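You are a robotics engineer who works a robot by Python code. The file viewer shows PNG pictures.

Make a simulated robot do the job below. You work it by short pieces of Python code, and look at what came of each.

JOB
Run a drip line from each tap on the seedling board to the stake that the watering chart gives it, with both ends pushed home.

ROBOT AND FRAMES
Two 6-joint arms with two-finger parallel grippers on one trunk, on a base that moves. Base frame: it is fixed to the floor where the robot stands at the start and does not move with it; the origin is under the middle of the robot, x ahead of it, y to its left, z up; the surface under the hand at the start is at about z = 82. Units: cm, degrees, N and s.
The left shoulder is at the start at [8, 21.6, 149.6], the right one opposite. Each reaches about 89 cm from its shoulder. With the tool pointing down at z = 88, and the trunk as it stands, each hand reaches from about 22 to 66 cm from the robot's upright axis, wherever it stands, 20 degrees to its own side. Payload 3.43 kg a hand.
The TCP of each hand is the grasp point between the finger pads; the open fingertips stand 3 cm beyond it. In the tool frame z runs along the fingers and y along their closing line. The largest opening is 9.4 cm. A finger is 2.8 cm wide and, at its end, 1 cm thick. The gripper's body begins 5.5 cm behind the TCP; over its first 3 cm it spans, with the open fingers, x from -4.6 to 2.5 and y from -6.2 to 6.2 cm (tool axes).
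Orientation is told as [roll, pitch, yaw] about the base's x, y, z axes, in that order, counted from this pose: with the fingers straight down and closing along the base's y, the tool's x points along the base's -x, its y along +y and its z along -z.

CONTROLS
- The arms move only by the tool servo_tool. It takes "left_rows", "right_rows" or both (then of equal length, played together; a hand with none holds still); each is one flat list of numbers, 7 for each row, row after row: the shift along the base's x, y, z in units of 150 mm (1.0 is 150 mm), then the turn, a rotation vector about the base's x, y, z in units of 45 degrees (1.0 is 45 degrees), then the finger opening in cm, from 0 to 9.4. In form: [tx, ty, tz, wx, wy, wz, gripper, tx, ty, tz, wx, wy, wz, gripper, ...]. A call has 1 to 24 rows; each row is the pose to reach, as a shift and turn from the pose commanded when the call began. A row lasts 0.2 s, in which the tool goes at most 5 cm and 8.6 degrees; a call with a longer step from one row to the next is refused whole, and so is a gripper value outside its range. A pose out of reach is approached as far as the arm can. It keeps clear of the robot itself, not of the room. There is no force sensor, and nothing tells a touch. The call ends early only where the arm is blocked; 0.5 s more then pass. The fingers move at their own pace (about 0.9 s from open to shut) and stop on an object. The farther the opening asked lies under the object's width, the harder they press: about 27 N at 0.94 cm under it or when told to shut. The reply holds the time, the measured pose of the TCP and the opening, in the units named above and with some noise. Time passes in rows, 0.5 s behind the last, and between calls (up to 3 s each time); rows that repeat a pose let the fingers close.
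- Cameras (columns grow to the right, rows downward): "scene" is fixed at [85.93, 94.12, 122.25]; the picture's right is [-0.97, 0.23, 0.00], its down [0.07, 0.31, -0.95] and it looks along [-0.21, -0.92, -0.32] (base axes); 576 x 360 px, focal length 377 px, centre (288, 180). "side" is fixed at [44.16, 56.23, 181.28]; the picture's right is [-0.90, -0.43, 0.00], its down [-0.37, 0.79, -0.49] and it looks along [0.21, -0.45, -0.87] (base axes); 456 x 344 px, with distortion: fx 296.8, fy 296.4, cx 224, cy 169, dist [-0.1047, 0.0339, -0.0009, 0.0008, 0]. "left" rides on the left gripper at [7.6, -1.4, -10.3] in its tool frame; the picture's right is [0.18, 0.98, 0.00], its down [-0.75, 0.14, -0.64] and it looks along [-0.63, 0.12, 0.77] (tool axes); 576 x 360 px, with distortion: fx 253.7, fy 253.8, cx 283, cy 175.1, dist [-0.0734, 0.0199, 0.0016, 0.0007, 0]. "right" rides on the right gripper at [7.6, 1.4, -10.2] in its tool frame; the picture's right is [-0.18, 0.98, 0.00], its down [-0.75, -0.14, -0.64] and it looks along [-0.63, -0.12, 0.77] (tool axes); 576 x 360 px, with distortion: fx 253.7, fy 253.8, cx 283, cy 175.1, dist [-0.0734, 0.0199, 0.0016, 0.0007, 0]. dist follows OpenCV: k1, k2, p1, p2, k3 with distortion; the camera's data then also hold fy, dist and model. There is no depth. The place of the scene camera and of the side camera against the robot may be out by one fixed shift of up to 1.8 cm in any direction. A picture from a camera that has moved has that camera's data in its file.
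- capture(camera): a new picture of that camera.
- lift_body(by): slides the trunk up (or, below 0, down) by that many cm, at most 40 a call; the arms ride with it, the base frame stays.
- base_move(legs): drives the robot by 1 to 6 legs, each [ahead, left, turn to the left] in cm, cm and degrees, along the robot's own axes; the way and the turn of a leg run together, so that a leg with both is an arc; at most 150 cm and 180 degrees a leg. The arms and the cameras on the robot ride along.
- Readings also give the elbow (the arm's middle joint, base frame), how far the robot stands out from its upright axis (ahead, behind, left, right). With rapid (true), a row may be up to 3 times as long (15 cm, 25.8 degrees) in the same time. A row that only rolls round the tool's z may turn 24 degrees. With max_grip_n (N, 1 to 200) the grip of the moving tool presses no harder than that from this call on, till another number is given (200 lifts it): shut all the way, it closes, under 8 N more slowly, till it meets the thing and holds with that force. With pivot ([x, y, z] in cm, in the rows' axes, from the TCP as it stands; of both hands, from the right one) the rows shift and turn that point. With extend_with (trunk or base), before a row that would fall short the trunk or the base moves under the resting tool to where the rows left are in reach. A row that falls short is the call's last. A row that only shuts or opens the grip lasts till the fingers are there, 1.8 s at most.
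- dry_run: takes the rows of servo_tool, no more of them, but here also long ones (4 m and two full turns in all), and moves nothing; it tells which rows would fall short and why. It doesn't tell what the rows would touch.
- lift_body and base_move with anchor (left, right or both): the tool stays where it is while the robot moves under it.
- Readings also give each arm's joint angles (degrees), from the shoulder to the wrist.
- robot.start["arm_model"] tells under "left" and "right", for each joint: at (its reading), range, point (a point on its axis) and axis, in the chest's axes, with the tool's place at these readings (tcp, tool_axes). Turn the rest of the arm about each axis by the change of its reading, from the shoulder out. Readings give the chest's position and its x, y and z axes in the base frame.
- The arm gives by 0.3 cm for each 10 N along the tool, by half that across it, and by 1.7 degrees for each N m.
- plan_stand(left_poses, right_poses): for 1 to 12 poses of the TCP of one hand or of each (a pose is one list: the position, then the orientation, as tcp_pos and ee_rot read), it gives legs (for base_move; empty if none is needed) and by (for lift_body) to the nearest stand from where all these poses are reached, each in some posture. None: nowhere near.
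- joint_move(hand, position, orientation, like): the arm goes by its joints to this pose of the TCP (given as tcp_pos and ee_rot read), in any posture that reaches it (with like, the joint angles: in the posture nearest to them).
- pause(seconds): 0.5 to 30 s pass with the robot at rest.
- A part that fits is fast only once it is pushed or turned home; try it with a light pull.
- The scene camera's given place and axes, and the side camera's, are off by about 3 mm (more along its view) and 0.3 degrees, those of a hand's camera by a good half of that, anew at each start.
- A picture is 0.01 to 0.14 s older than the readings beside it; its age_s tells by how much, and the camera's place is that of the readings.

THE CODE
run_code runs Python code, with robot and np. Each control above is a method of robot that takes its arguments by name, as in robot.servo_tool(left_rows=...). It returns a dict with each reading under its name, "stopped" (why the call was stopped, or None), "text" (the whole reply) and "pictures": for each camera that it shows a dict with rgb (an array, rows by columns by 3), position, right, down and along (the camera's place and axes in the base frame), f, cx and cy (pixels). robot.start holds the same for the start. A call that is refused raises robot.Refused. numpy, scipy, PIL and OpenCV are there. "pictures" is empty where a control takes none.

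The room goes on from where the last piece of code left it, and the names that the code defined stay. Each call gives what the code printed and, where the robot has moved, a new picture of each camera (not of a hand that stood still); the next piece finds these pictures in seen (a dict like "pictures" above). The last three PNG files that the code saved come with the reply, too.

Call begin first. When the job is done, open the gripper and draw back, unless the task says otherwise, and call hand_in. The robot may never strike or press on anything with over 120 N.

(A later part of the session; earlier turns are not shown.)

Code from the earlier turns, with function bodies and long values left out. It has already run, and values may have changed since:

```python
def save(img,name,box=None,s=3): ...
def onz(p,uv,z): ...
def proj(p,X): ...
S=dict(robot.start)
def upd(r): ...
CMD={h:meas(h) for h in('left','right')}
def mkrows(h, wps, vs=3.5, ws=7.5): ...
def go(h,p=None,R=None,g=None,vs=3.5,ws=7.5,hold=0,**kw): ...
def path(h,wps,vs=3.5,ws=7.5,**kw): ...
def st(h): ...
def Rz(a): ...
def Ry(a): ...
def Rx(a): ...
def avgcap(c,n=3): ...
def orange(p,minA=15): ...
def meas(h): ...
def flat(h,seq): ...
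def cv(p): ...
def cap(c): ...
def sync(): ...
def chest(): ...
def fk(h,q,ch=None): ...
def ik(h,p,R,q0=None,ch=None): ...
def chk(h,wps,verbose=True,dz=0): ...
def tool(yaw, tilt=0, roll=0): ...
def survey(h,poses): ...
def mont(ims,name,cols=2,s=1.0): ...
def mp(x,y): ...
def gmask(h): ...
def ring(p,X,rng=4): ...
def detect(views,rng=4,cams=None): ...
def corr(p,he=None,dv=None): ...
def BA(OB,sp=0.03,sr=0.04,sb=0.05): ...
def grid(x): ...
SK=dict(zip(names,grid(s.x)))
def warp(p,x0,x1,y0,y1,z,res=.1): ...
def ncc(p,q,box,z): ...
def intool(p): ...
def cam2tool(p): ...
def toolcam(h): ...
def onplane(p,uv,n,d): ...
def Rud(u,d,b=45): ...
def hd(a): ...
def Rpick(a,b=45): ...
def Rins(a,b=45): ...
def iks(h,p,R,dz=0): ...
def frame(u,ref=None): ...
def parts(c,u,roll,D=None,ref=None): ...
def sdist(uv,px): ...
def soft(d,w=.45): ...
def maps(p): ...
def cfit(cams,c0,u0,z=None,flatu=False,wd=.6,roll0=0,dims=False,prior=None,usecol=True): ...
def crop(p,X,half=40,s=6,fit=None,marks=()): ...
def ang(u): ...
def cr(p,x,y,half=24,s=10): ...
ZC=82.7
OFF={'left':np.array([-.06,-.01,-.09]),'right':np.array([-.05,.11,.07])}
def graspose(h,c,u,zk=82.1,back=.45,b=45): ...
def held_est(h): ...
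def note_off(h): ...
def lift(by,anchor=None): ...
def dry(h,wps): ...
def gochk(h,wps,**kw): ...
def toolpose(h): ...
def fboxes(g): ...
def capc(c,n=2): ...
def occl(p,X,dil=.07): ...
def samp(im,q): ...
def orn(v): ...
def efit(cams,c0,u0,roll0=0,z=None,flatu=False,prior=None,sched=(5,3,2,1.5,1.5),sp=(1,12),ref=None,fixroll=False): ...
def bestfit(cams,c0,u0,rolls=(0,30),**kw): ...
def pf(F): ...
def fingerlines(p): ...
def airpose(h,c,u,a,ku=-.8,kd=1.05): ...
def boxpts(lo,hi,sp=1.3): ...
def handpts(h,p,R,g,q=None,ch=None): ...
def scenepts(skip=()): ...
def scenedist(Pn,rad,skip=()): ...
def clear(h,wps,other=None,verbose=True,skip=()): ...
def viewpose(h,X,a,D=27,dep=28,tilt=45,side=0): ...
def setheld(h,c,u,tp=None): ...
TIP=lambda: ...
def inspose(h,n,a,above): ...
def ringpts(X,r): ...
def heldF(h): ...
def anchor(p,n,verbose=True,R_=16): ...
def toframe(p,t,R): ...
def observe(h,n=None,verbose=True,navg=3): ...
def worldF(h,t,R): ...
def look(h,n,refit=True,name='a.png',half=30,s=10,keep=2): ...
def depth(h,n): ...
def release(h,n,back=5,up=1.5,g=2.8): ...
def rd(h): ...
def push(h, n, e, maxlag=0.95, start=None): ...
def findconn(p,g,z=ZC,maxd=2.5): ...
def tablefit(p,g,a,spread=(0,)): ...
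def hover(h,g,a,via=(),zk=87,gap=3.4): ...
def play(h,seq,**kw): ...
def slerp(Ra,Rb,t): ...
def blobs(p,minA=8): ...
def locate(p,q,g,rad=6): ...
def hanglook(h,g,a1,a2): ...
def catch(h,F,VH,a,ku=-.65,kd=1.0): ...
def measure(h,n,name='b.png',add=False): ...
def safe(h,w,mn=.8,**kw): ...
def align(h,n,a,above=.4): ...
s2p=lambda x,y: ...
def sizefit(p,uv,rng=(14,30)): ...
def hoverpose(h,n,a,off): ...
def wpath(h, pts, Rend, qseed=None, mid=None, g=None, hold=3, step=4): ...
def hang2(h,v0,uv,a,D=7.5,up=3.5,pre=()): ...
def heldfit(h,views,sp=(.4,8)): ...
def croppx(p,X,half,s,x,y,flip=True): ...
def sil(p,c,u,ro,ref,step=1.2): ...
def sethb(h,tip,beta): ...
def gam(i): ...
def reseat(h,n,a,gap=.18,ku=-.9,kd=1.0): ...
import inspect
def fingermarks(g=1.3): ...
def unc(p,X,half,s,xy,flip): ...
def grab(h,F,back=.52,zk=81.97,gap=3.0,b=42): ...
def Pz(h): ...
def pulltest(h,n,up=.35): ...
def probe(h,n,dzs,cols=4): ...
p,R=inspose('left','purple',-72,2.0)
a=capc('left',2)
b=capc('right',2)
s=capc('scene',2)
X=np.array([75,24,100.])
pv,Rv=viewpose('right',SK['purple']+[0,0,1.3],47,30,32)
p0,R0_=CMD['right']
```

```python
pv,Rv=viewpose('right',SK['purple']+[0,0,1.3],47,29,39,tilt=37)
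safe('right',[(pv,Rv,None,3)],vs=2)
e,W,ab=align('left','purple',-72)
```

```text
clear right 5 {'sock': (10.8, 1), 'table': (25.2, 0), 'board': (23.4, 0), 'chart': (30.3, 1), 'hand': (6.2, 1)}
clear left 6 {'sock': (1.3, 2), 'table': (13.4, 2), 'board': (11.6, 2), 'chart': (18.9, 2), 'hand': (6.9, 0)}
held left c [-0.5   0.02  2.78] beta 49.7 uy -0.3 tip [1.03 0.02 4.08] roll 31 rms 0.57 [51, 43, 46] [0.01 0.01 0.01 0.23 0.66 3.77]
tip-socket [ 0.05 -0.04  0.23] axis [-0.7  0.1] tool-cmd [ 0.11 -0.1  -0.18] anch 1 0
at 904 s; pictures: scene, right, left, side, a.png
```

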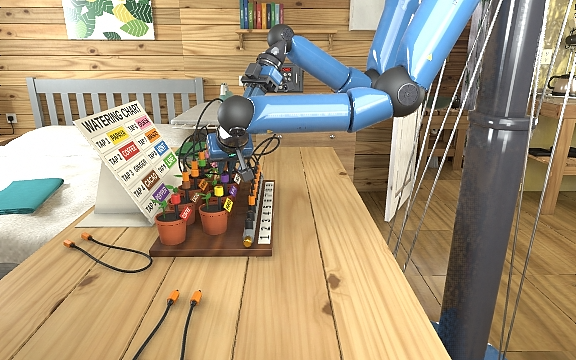

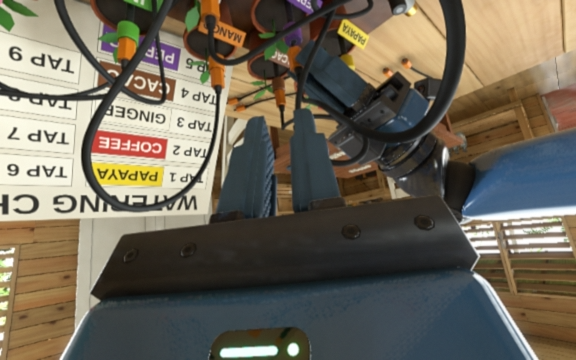

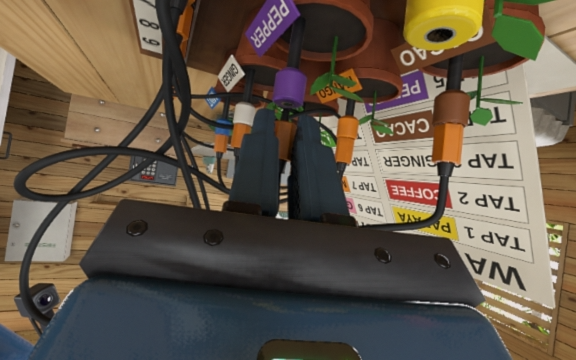

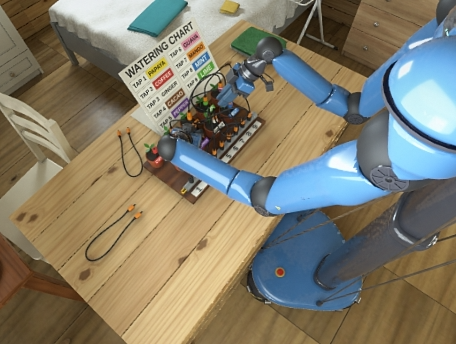

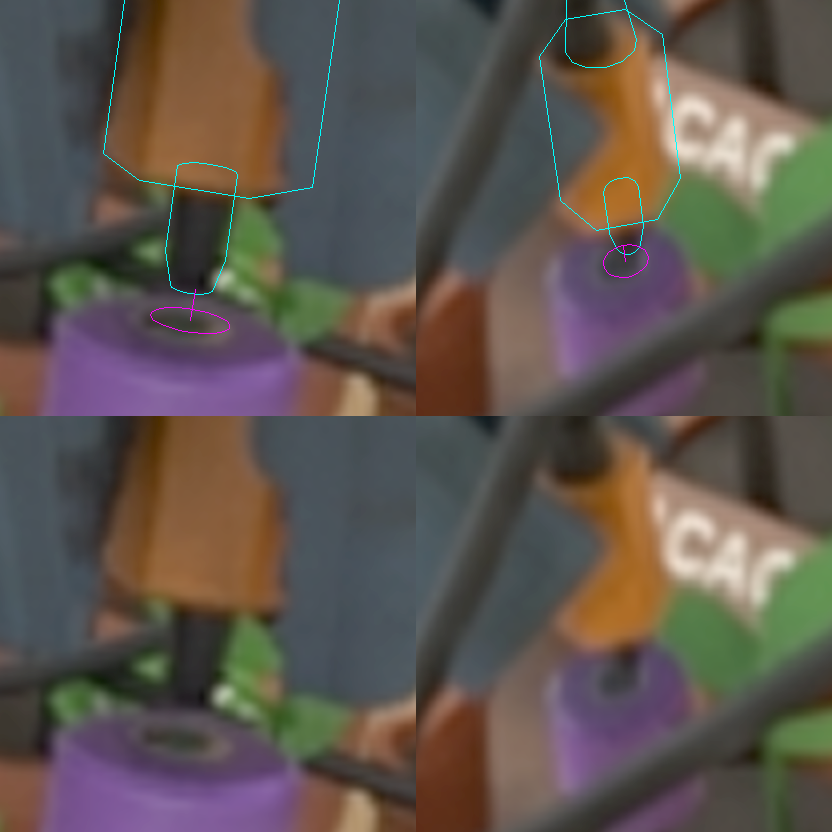

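```python
from scipy.ndimage import map_coordinates
def headfit(v,n,col,zs=(-.35,-.55,-.75),Rh=.95):
    # lateral offset (cm) of the coloured head's centre against its projection
    X=SK[n]; w=X-v['position']; w[2]=0; w/=np.linalg.norm(w); lat=np.array([w[1],-w[0],0]); out=[]
    rgb=v['rgb'].astype(float); ss=np.linspace(-1.5,1.5,121)
    for z in zs:
        uv=proj(v,X+[0,0,z]+ss[:,None]*lat); c=np.stack([map_coordinates(rgb[...,k],[uv[:,1],uv[:,0]],order=1) for k in range(3)],1)
        m=col(c); mid=np.median(m[45:76]); E=[]
        for sg in(-1,1):
            idx=np.arange(60,121) if sg>0 else np.arange(60,-1,-1); mm=m[idx]; bg=np.median(mm[50:57]); ins=np.median(mm[22:31]); th=(bg+ins)/2
            k=np.where((mm[:-1]>=th)&(mm[1:]<th))[0]; k=k[k>25]
            E.append(np.nan if not len(k) else sg*.025*(k[0]+(mm[k[0]]-th)/(mm[k[0]]-mm[k[0]+1])))
        out.append(E)
    out=np.array(out); return out,lat
purp=lambda c:(c[:,2]-c[:,1])/(c.sum(1)+30)
a,b,(t,R)=observe('left',None,False,navg=5)
print(t-CMD['left'][0]-OFF['left'])
for v in(a,b):
    o,lat=headfit(v,'purple',purp); print(o.round(2),o.mean(1).round(2),lat)
W=worldF('left',t,R); mk=[ringpts(SK['purple'],.3),ringpts(SK['purple'],.95)]
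mont([gam(crop(v,SK['purple']+[0,0,.5],20,12,W,mk))[::-1,::-1] for v in(a,b)]+[gam(crop(v,SK['purple']+[0,0,.5],20,12))[::-1,::-1] for v in(a,b)],'a.png',2)
print(W['tip']-SK['purple'])
```

```text
[ 0.05 -0.04 -0.03]
[[-0.97  0.93]
 [-0.97  0.93]
 [-1.01  0.93]] [-0.02 -0.02 -0.04] [-0.92 -0.39  0.  ]
[[-1.06  0.86]
 [-1.09  0.86]
 [-1.08  0.82]] [-0.1  -0.11 -0.13] [ 0.73 -0.69  0.  ]
[-0.01  0.01  0.38]
at 904 s; pictures: a.png
```

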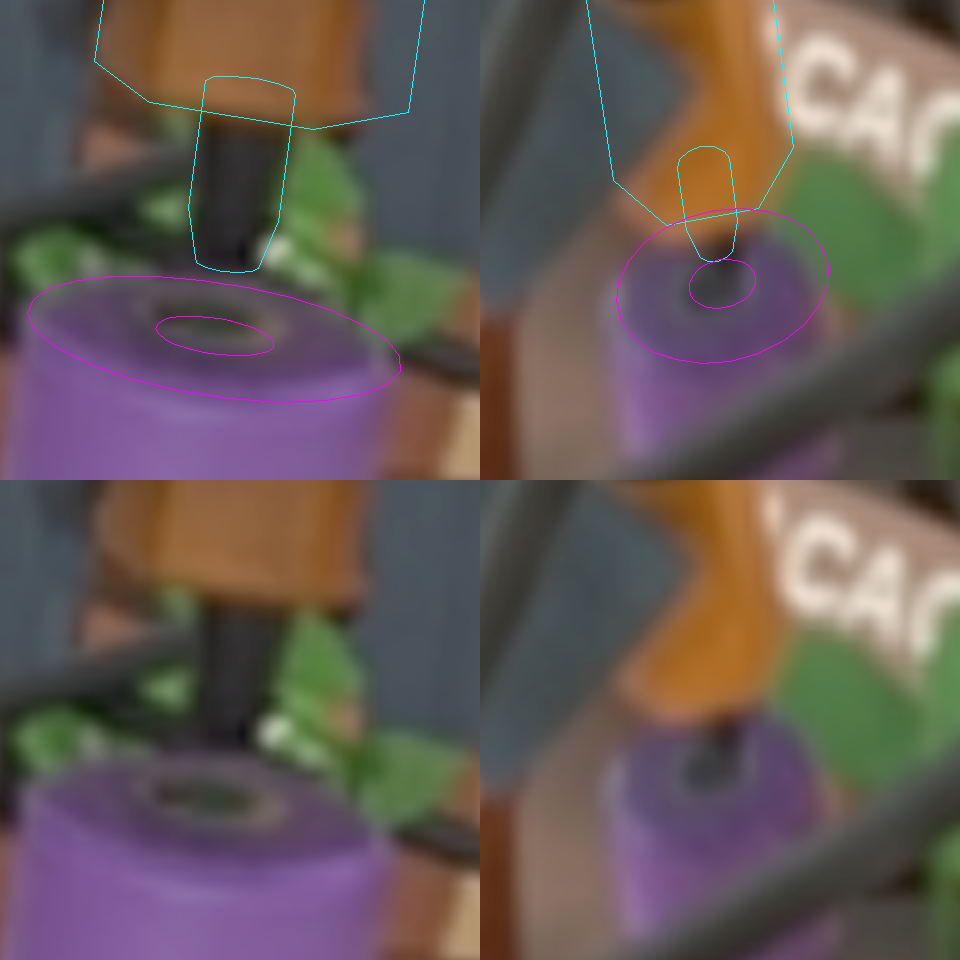

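```python
src=inspect.getsource(push).replace('dn-.27','dn-.2'); exec(src)
print(push('left','purple',np.array([-.01,-.13,.33])))
```

```text
cmd depth 0.55 real 0.23 lag [-0.09  0.07  0.32] gap 1.28
cmd depth 1.15 real 0.58 lag [-0.11  0.04  0.57] gap 1.28
cmd depth 1.45 real 0.92 lag [-0.12  0.09  0.53] gap 1.28
cmd depth 1.60 real 0.89 lag [-0.13  0.06  0.71] gap 1.28
cmd depth 0.70 real 0.91 lag [-0.05  0.02 -0.21] gap 1.28
cmd depth 0.90 real 0.89 lag [-0.09  0.08  0.01] gap 1.28
True
at 910 s; pictures: scene, left, side, b.png
```

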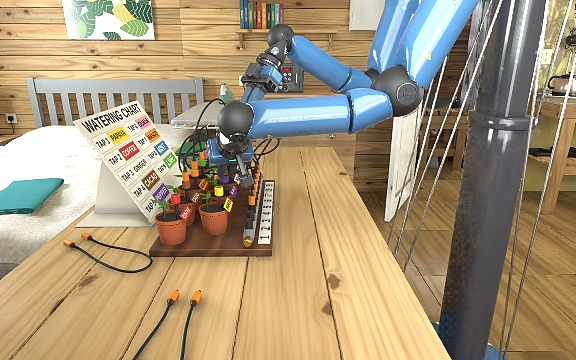

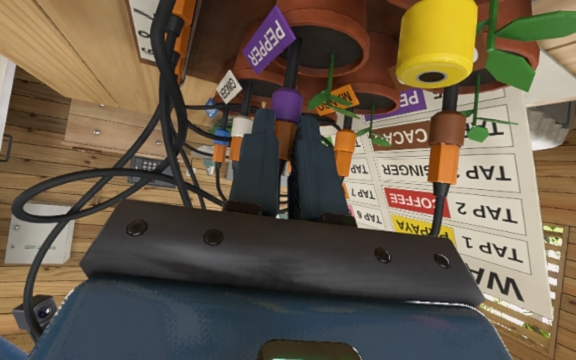

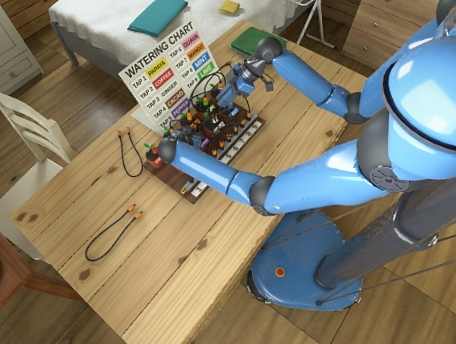

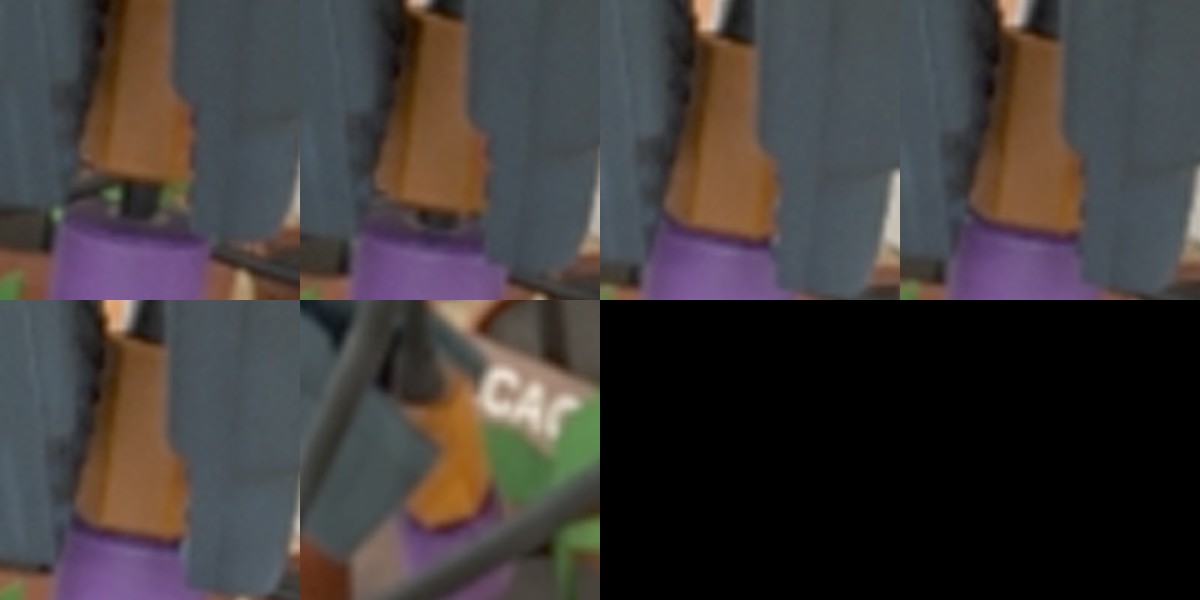

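```python
p,R=CMD['right']; safe('right',[(p-7*hd(47)+[0,0,1],R,None,1)],vs=2)
release('left','purple',3,2.6)
p,R=CMD['left']; safe('left',[(p+[-2.5,8,1.5],R,None),(p+[-4,13,3],R,None,2)],mn=.5,vs=2)
a=capc('left',2); b=capc('right',2); s=capc('scene',2)
X=np.array([76,20,99.])
mont([gam(crop(a,X,140,2))[::-1,::-1],gam(crop(b,X,140,2))[::-1,::-1],crop(s,X,70,4),gam(crop(a,SK['purple']+[0,0,1],35,8))[::-1,::-1]],'a.png',2)
```

```text
clear right 4 {'sock': (11.9, 0), 'table': (25.7, 0), 'board': (24.0, 0), 'chart': (31.8, 0), 'hand': (10.1, 0)}
clear left 9 {'sock': (3.0, 1), 'table': (15.1, 0), 'board': (13.3, 0), 'chart': (20.8, 0), 'hand': (17.2, 0)}
at 916 s; pictures: scene, right, left, side, a.png
```

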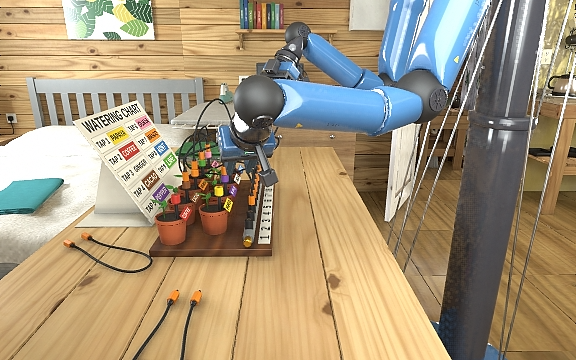

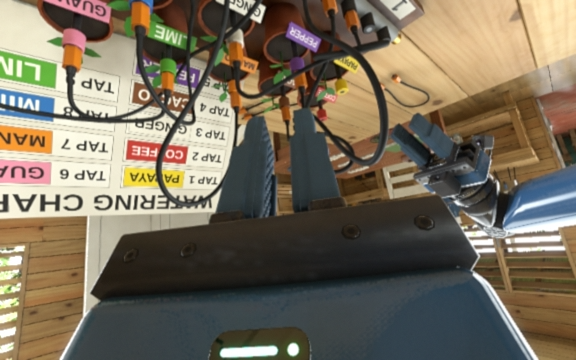

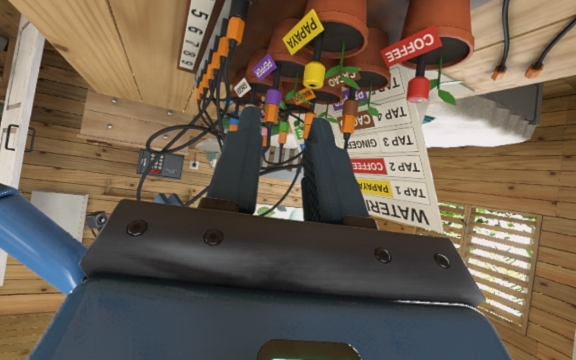

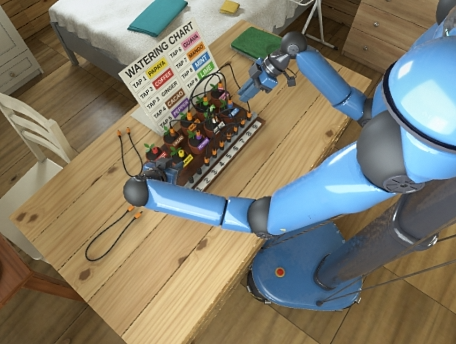

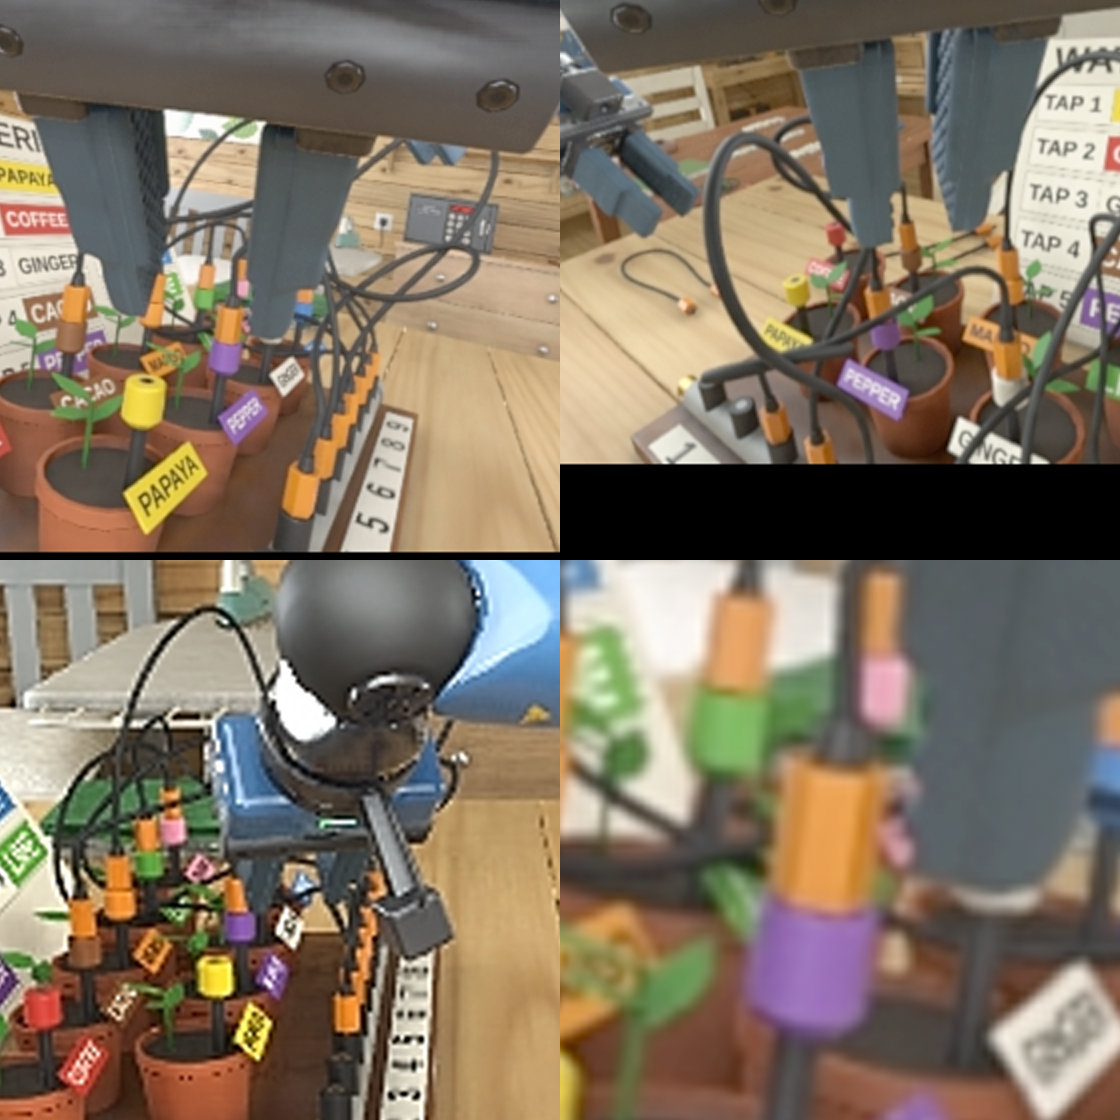

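```python
p,R=CMD['right']; safe('right',[([63,-8,108],Rins(52),5),([63,-18,102],Rins(60),5,0)])
for g,a_ in(([80,53.9],-90),([84.3,53.9],-90)):
    p,R=graspose('left',g,hd(a_),82,.5,42)
    for dz in(0,-6,-12): print(g,dz,iks('left',p,R,dz))
print(S['left_joint angles'])
s=capc('scene',3); d=capc('side',3)
for uv in((174,296),(197,296),(69,243),(86,236)): print(uv,onz(s,uv,ZC))
```

```text
clear right 12 {'sock': (13.3, 1), 'table': (17.0, 11), 'board': (17.4, 11), 'chart': (32.0, 11), 'hand': (27.6, 0)}
[80, 53.9] 0 []
[80, 53.9] -6 []
[80, 53.9] -12 []
[84.3, 53.9] 0 []
[84.3, 53.9] -6 []
[84.3, 53.9] -12 []
[24.7, 16.9, 0.0, 81.1, 49.9, -100.8, -87.8]
(174, 296) [83.99 53.28 82.7 ]
(197, 296) [79.93 53.43 82.7 ]
(69, 243) [112.8   32.58  82.7 ]
(86, 236) [110.6   29.21  82.7 ]
at 918 s; pictures: scene, right, side
```

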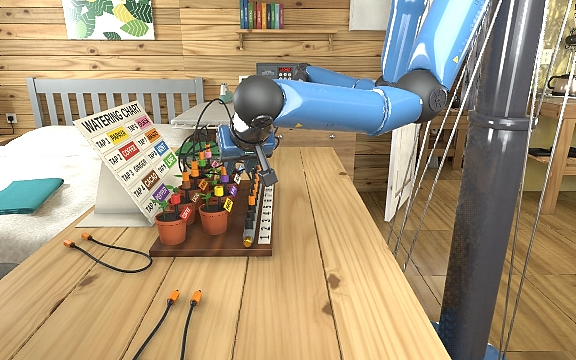

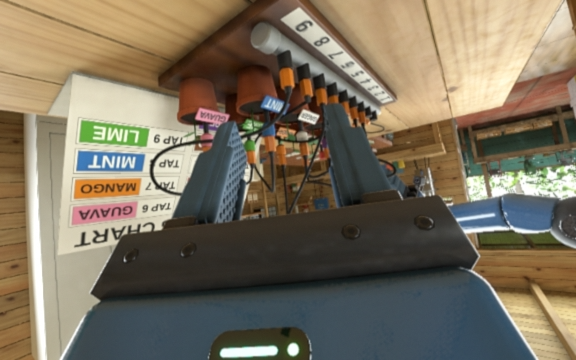

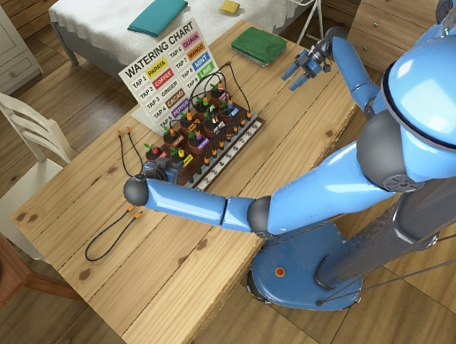

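```python
for b_,a_ in((42,-90),(42,-78),(60,-90),(90,-90)):
    p,R=graspose('left',[80,53.5],hd(a_),82,.5,b_)
    for dz in(-6,-12,-18,-24): print(b_,a_,dz,iks('left',p,R,dz)[:2])
print('L1 loop')
for tl in(20,35,50):
    R=tool(5,tl); 
    for dz in(-10,-18,-26): print(tl,dz,iks('left',np.array([92,40,84.5]),R,dz)[:1])
```

```text
42 -90 -6 []
42 -90 -12 []
42 -90 -18 []
42 -90 -24 []
42 -78 -6 []
42 -78 -12 []
42 -78 -18 []
42 -78 -24 [([36.0, 51.0, 0.0, 33.0, 44.0, -104.0, 69.0], 11), ([36.0, 51.0, 0.0, 33.0, -136.0, 104.0, -111.0], 11)]
60 -90 -6 []
60 -90 -12 []
60 -90 -18 [([30.0, 53.0, 0.0, 26.0, 26.0, -95.0, 59.0], 20), ([30.0, 53.0, 0.0, 26.0, -154.0, 95.0, -121.0], 10)]
60 -90 -24 [([30.0, 49.0, 0.0, 45.0, 27.0, -108.0, 65.0], 7), ([30.0, 49.0, 0.0, 45.0, -153.0, 108.0, -115.0], 7)]
90 -90 -6 [([20.0, 46.0, 0.0, 23.0, -0.0, -68.0, 70.0], 21)]
90 -90 -12 [([20.0, 38.0, 0.0, 49.0, -0.0, -87.0, 70.0], 28)]
90 -90 -18 [([20.0, 37.0, 0.0, 61.0, -0.0, -98.0, 70.0], 17)]
90 -90 -24 [([20.0, 38.0, 0.0, 70.0, -0.0, -108.0, 70.0], 7)]
L1 loop
20 -10 []
20 -18 [([6.0, 42.0, 0.0, 50.0, 0.0, -72.0, -1.0], 43)]
20 -26 [([6.0, 42.0, 0.0, 63.0, 0.0, -86.0, -1.0], 29)]
35 -10 [([6.0, 34.0, 0.0, 44.0, 1.0, -43.0, -1.0], 42)]
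35 -18 [([6.0, 31.0, 0.0, 64.0, 1.0, -60.0, -1.0], 55)]
35 -26 [([6.0, 33.0, 0.0, 76.0, 0.0, -74.0, -1.0], 41)]
50 -10 [([6.0, 27.0, 0.0, 49.0, 1.0, -27.0, -2.0], 47)]
50 -18 [([6.0, 24.0, 0.0, 70.0, 1.0, -44.0, -1.0], 68)]
50 -26 [([6.0, 25.0, 0.0, 83.0, 1.0, -57.0, -1.0], 58)]
at 918 s; pictures: none, as the robot has not moved
```

```python
safe('left',[([70,50,102],Rins(-55),None,0)])
lift(-12,'both')
p,R=graspose('left',[80,53.5],hd(-90),88,1.4,90)
w=wpath('left',[[74,54,100],p],R,g=3.2,hold=3); chk('left',w); cl=clear('left',w); print(dry('left',w)['text'][:200])
for c_,a_ in(([60,50],-90),([60,50],-120),([58,48],-100),([64,52],-70),([70,52],-45)):
    pp,RR=graspose('left',c_,hd(a_),82,.5,42); print(c_,a_,iks('left',pp,RR)[:1],iks('left',pp,RR,12)[:1])
```

```text
clear left 6 {'sock': (11.2, 0), 'table': (17.1, 5), 'board': (15.8, 1), 'chart': (29.8, 0), 'hand': (31.1, 0)}
chest z 139.97 {'left': array([-0.1 ,  0.07,  0.13]), 'right': array([-0.15,  0.09,  0.08])}
chk left n 25 worst margin 5.9 (0, array([  38.,   19.,    0.,   96.,   46., -109.,  -68.])) end q [ 20.  38.   0.  55.   0. -93.  70.] elbow z 106.8 jump 7
clear left 29 {'sock': (11.6, 25), 'table': (6.2, 25), 'board': (13.7, 25), 'chart': (28.2, 25), 'hand': (31.1, 0)}
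every row is in reach
[60, 50] -90 [([45.0, 21.0, 0.0, 59.0, 35.0, -114.0, 50.0], 1)] []
[60, 50] -120 [([37.0, 34.0, 0.0, 38.0, 19.0, -116.0, 25.0], -1)] []
[58, 48] -100 [([42.0, 20.0, 0.0, 62.0, 31.0, -119.0, 44.0], -4)] []
[64, 52] -70 [([47.0, 20.0, 0.0, 61.0, 43.0, -104.0, 64.0], 11)] []
[70, 52] -45 [([44.0, 14.0, 0.0, 69.0, 48.0, -85.0, 86.0], 30)] []
at 922 s; pictures: scene, left, side
```

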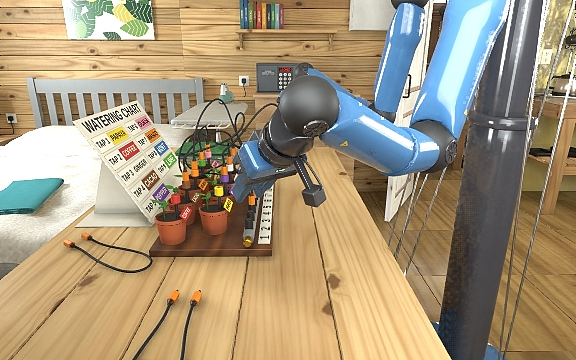

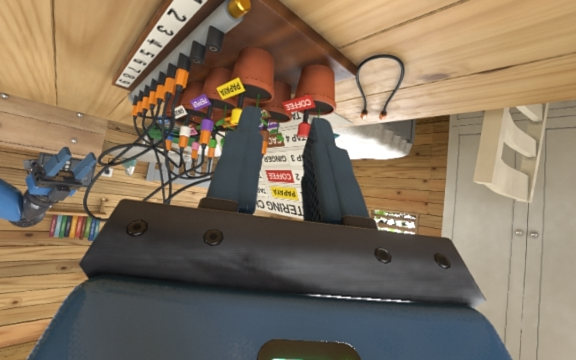

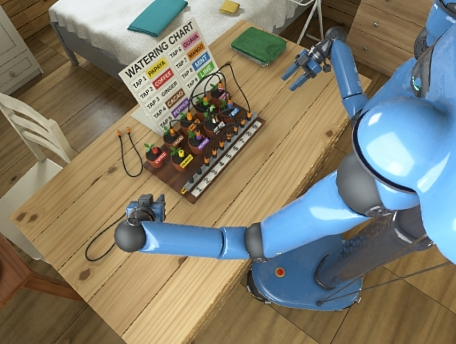

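```python
gochk('left',w); note_off('left')
c=capc('left',2); F=tablefit(c,np.array([80,53.5,82.7]),-90,(-15,0,15)); pf(F); save(crop(c,F['c'],60,5,F),'a.png',None,1)
```

```text
c [79.85 53.65 82.7 ] u [-0.14 -0.99  0.  ] az -97.8 roll -13 rms 0.27 n [108] sd [ 0.01  0.01  1.   12.    0.34  2.59]
at 928 s; pictures: scene, left, side, a.png
```

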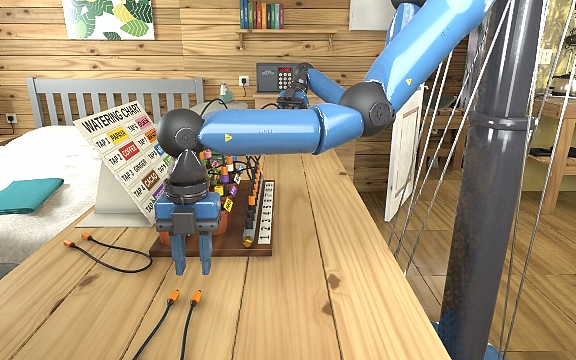

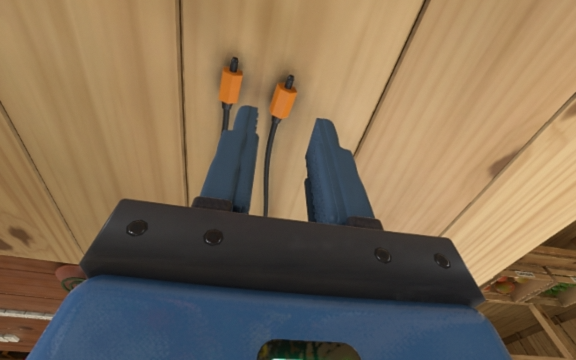

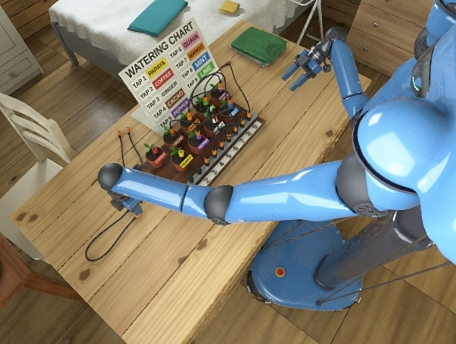

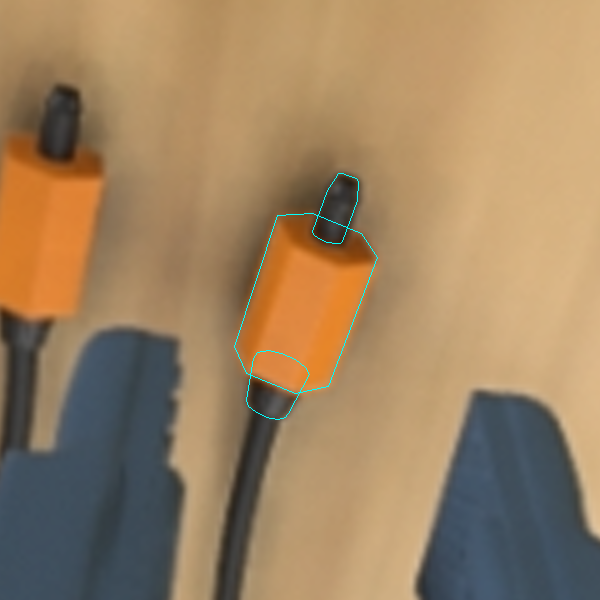

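```python
grab('left',F,back=1.4,zk=82.2,gap=2.8,b=90)
assert S['left_finger_gap']>1.1
def vp(c,a,z): return graspose('left',c,hd(a),z,1.4,90)
w=[(*vp([70,54],-98,86),None),(*vp([60,57],-80,84.5),None),(*vp([58,56],-45,83.3),None),(*vp([68,47],-40,83.0),None),(*vp([68,47],-40,82.25),None,2)]
chk('left',w); clear('left',w); print(dry('left',w)['text'][:200])
```

```text
clear left 5 {'sock': (9.0, 1), 'table': (1.8, 1), 'board': (12.8, 1), 'chart': (27.1, 1), 'hand': (31.1, 0)}
c [79.91 53.81 82.7 ] u [-0.14 -0.99  0.  ] az -97.9 roll -11 rms 0.21 n [122] sd [ 0.    0.01  1.   12.    0.24  1.75]
gap 1.41 (array([0. , 0. , 2.5]), array([1., 0., 0.]))
chk left n 14 worst margin 12.7 (4, array([  35.,    9.,    0.,   94.,   -0., -102.,   65.])) end q [ 18.  13.   0.  84.   0. -97. 122.] elbow z 104.2 jump 14
clear left 23 {'sock': (9.4, 20), 'table': (0.5, 20), 'board': (5.1, 20), 'chart': (27.7, 20), 'hand': (31.1, 0)}
every row is in reach
at 932 s; pictures: scene, left, side, a.png
```

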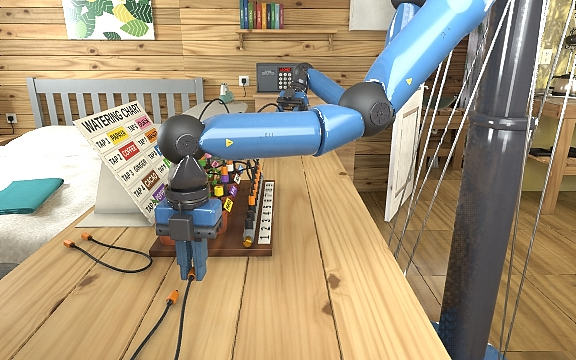

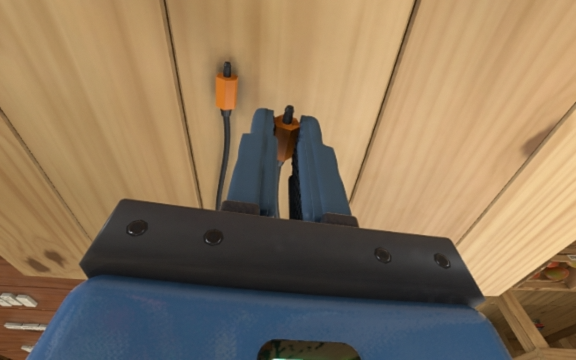

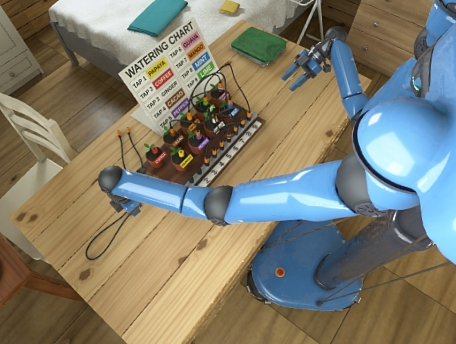

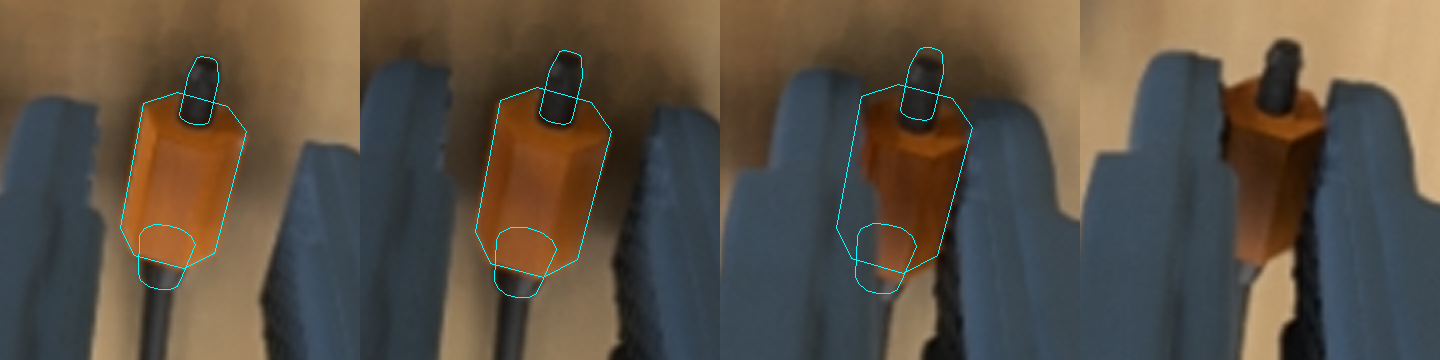

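```python
gochk('left',w,vs=2.5); go('left',g=2.8,hold=2); p,R=CMD['left']; go('left',p+[0,0,6],g=3.2,vs=2,hold=2); note_off('left')
c=capc('left',2); F=tablefit(c,np.array([68,47,82.7]),-45,(-20,0,20)); pf(F); save(crop(c,F['c'],60,5,F),'a.png',None,1)
```

```text
c [67.95 46.95 82.7 ] u [ 0.63 -0.78  0.  ] az -51.2 roll -17 rms 0.25 n [111] sd [ 0.01  0.01  1.   12.    0.32  2.25]
at 940 s; pictures: scene, left, side, a.png
```

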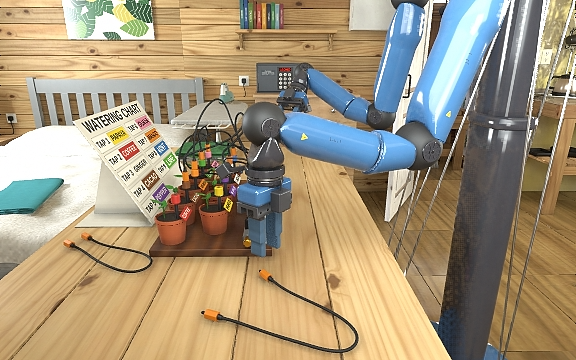

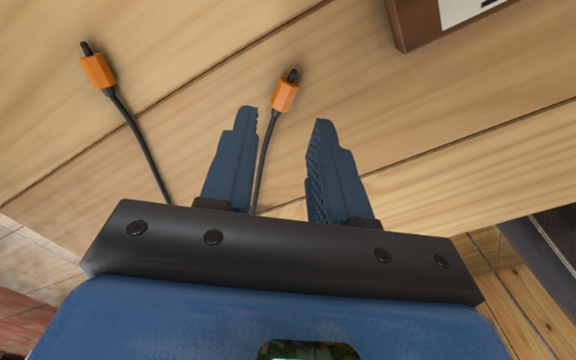

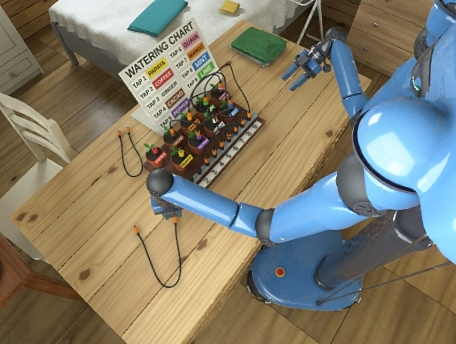

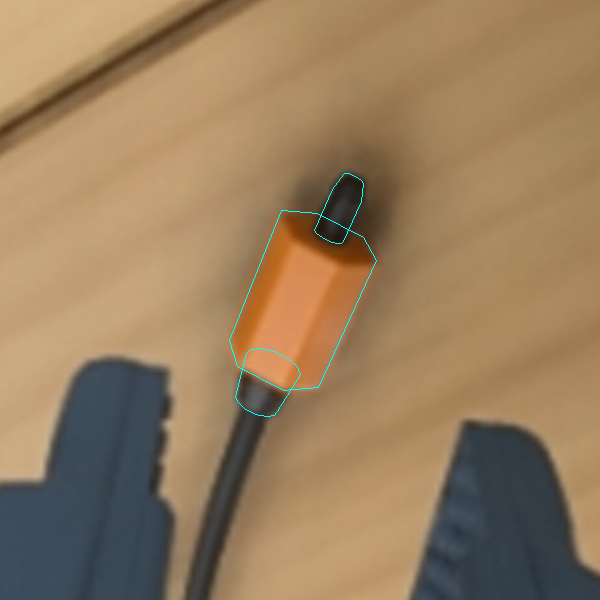

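```python
FL2=F
s=capc('scene',4); save(cr(s,115,252,55,9),'a.png',None,1)
d=capc('side',4); save(cr(d,135,155,32,14),'b.png',None,1)
```

```text
at 940 s; pictures: a.png, b.png
```

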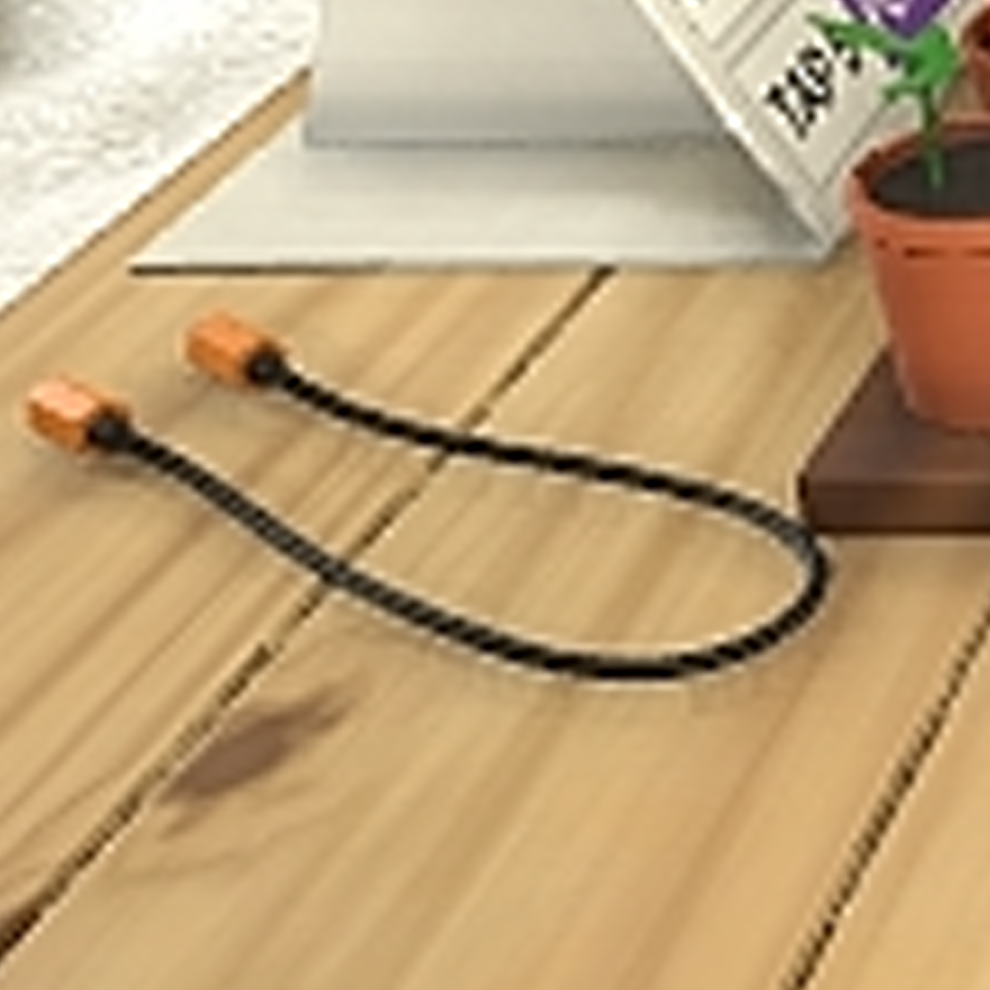

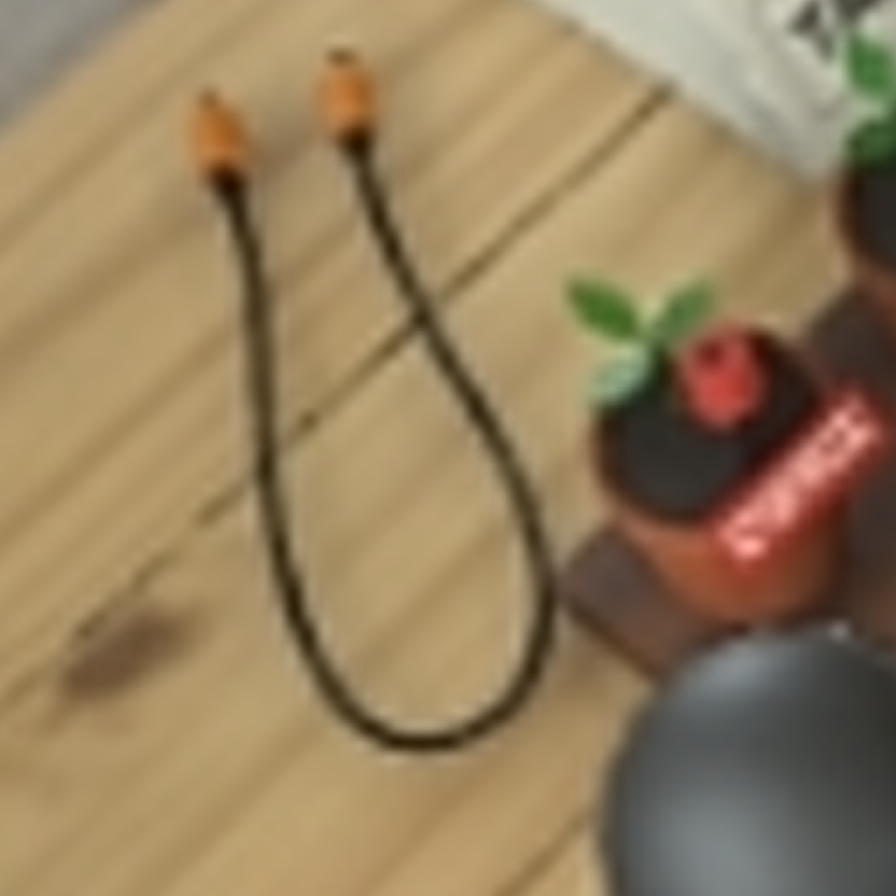

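```python
pts=[(120,437),(230,503),(330,572),(450,632),(540,660),(640,670),(740,650),(800,612),(820,570),(780,520),(680,486),(480,448),(270,372)]
for x,y in pts: print(onz(s,(x/9+60,y/9+197),82.25).round(1))
print()
for x,y in[(230,190),(258,330),(268,480),(290,610),(345,710),(420,745),(500,715),(545,620),(490,440),(355,145)]: print(onz(d,(x/14+103,y/14+123),82.25).round(1))
```

```text
[111.7  33.   82.2]
[107.4  36.5  82.2]
[103.5  39.8  82.2]
[99.6 42.5 82.2]
[97.1 43.8 82.2]
[94.8 44.3 82.2]
[92.8 43.5 82.2]
[92.  42.  82.2]
[92.1 40.1 82.2]
[93.8 37.8 82.2]
[96.8 36.  82.2]
[102.4  33.9  82.2]
[109.6  29.6  82.2]

[111.3  34.   82.2]
[106.9  37.1  82.3]
[102.8  40.5  82.2]
[99.1 43.1 82.2]
[95.4 44.4 82.2]
[92.9 43.9 82.2]
[91.8 41.9 82.2]
[92.9 38.9 82.2]
[98.5 35.6 82.2]
[109.4  30.6  82.2]
at 940 s; pictures: none, as the robot has not moved
```

```python
p,R=graspose('left',FL2['c'],FL2['u'],87,.5,42)
safe('left',[(p+[0,0,2],R,3.2),(p,R,None,3)],vs=2.5)
c=capc('left',2); F=tablefit(c,FL2['c'],ang(FL2['u']),(-10,0,10)); pf(F)
grab('left',F,gap=3.0,back=.55,b=41)
```

```text
clear left 12 {'sock': (11.1, 0), 'table': (5.2, 8), 'board': (7.1, 0), 'chart': (32.2, 0), 'hand': (31.1, 0)}
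c [67.98 46.99 82.7 ] u [ 0.62 -0.79  0.  ] az -51.7 roll 48 rms 0.22 n [99] sd [ 0.01  0.01  1.   12.    0.33  2.79]
clear left 5 {'sock': (11.7, 0), 'table': (1.8, 1), 'board': (5.9, 1), 'chart': (33.4, 1), 'hand': (31.1, 0)}
c [68.13 46.94 82.7 ] u [ 0.62 -0.78  0.  ] az -51.5 roll -7 rms 0.32 n [115] sd [ 0.01  0.01  1.   12.    0.26  3.68]
gap 1.4 (array([-0.49,  0.  ,  2.94]), array([0.66, 0.  , 0.75]))
at 946 s; pictures: scene, left, side, a.png
```

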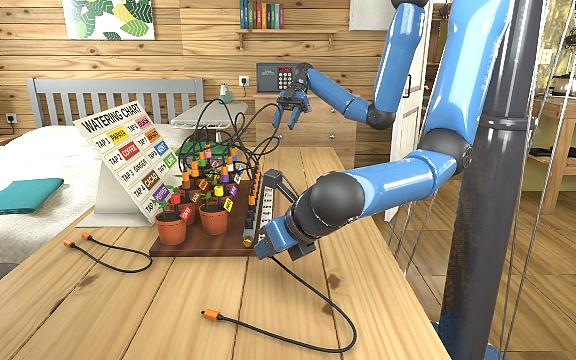

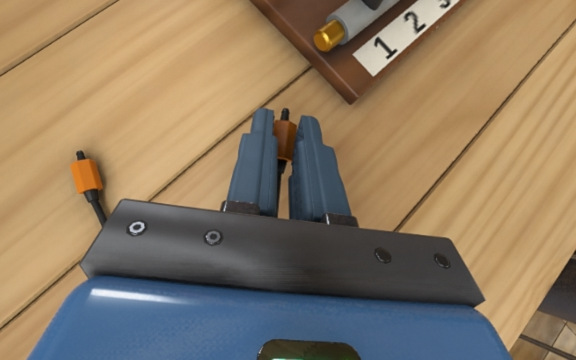

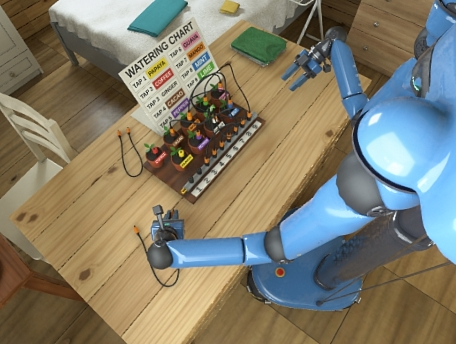

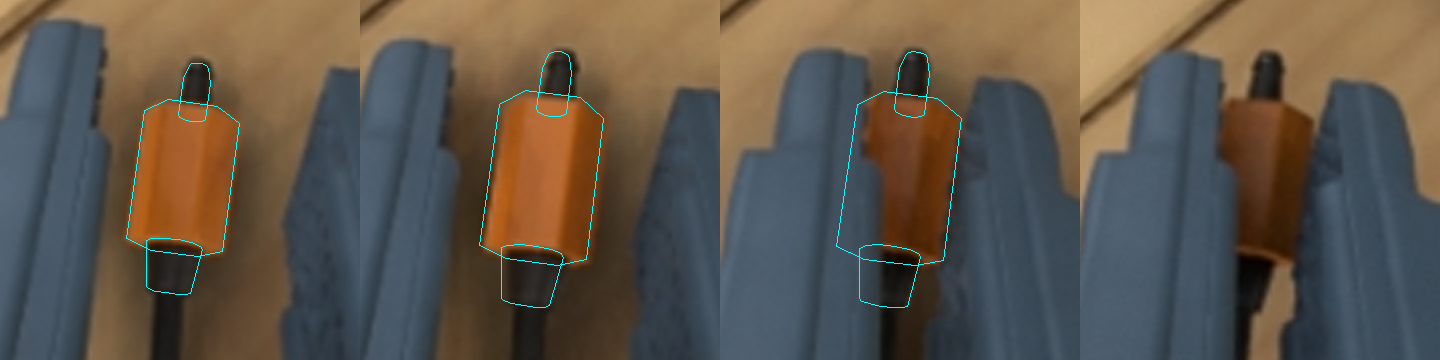

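```python
lift(11,'right')
print(CMD['left'][0],S['left_joint angles'])
w=wpath('left',[[58,42,102],[56.5,22,114],[58,7,124.3]],Rins(-25),hold=1); chk('left',w); cl=clear('left',w); print(dry('left',w)['text'][:200])
```

```text
chest z 150.89 {'left': array([-0.17,  0.06,  0.23]), 'right': array([-0.08,  0.09,  0.09])}
[ 67.09  48.41 100.74] [41.2, 8.2, 0.0, 86.8, 48.8, -95.1, 92.2]
chk left n 21 worst margin 2.9 (16, array([ -29.,   -9.,    0.,  144.,   -1., -100.,   31.])) end q [ -48.    4.    0.  141.  -16. -102.   13.] elbow z 114.5 jump 11
clear left 32 {'sock': (17.1, 0), 'table': (16.2, 0), 'board': (15.8, 0), 'chart': (38.3, 0), 'hand': (17.9, 30)}
every row is in reach
at 949 s; pictures: scene, left, side
```

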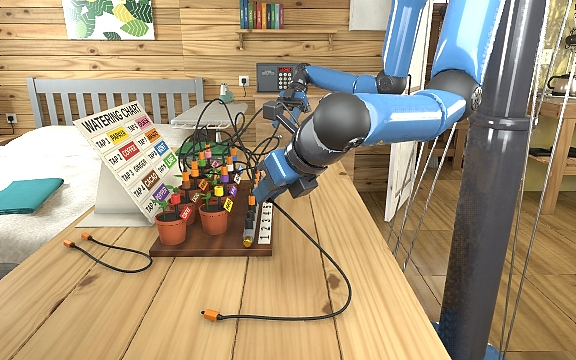

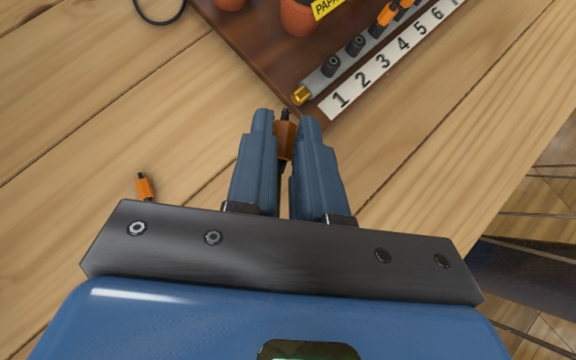

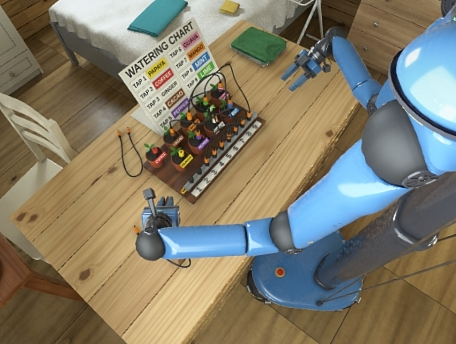

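```python
gochk('left',w,vs=2.5); note_off('left'); upd(robot.pause(seconds=5))
s=capc('scene',2); d=capc('side',2); b=capc('right',2)
print(locate(b,s,np.array([60,2,89.]),11))
save(crop(s,np.array([58,7,104.]),90,4),'a.png',None,1)
```

```text
[(np.float64(1.47), array([66.69, -0.25, 81.57]), array([3.6, 5.1]))]
at 962 s; pictures: scene, left, side, a.png
```

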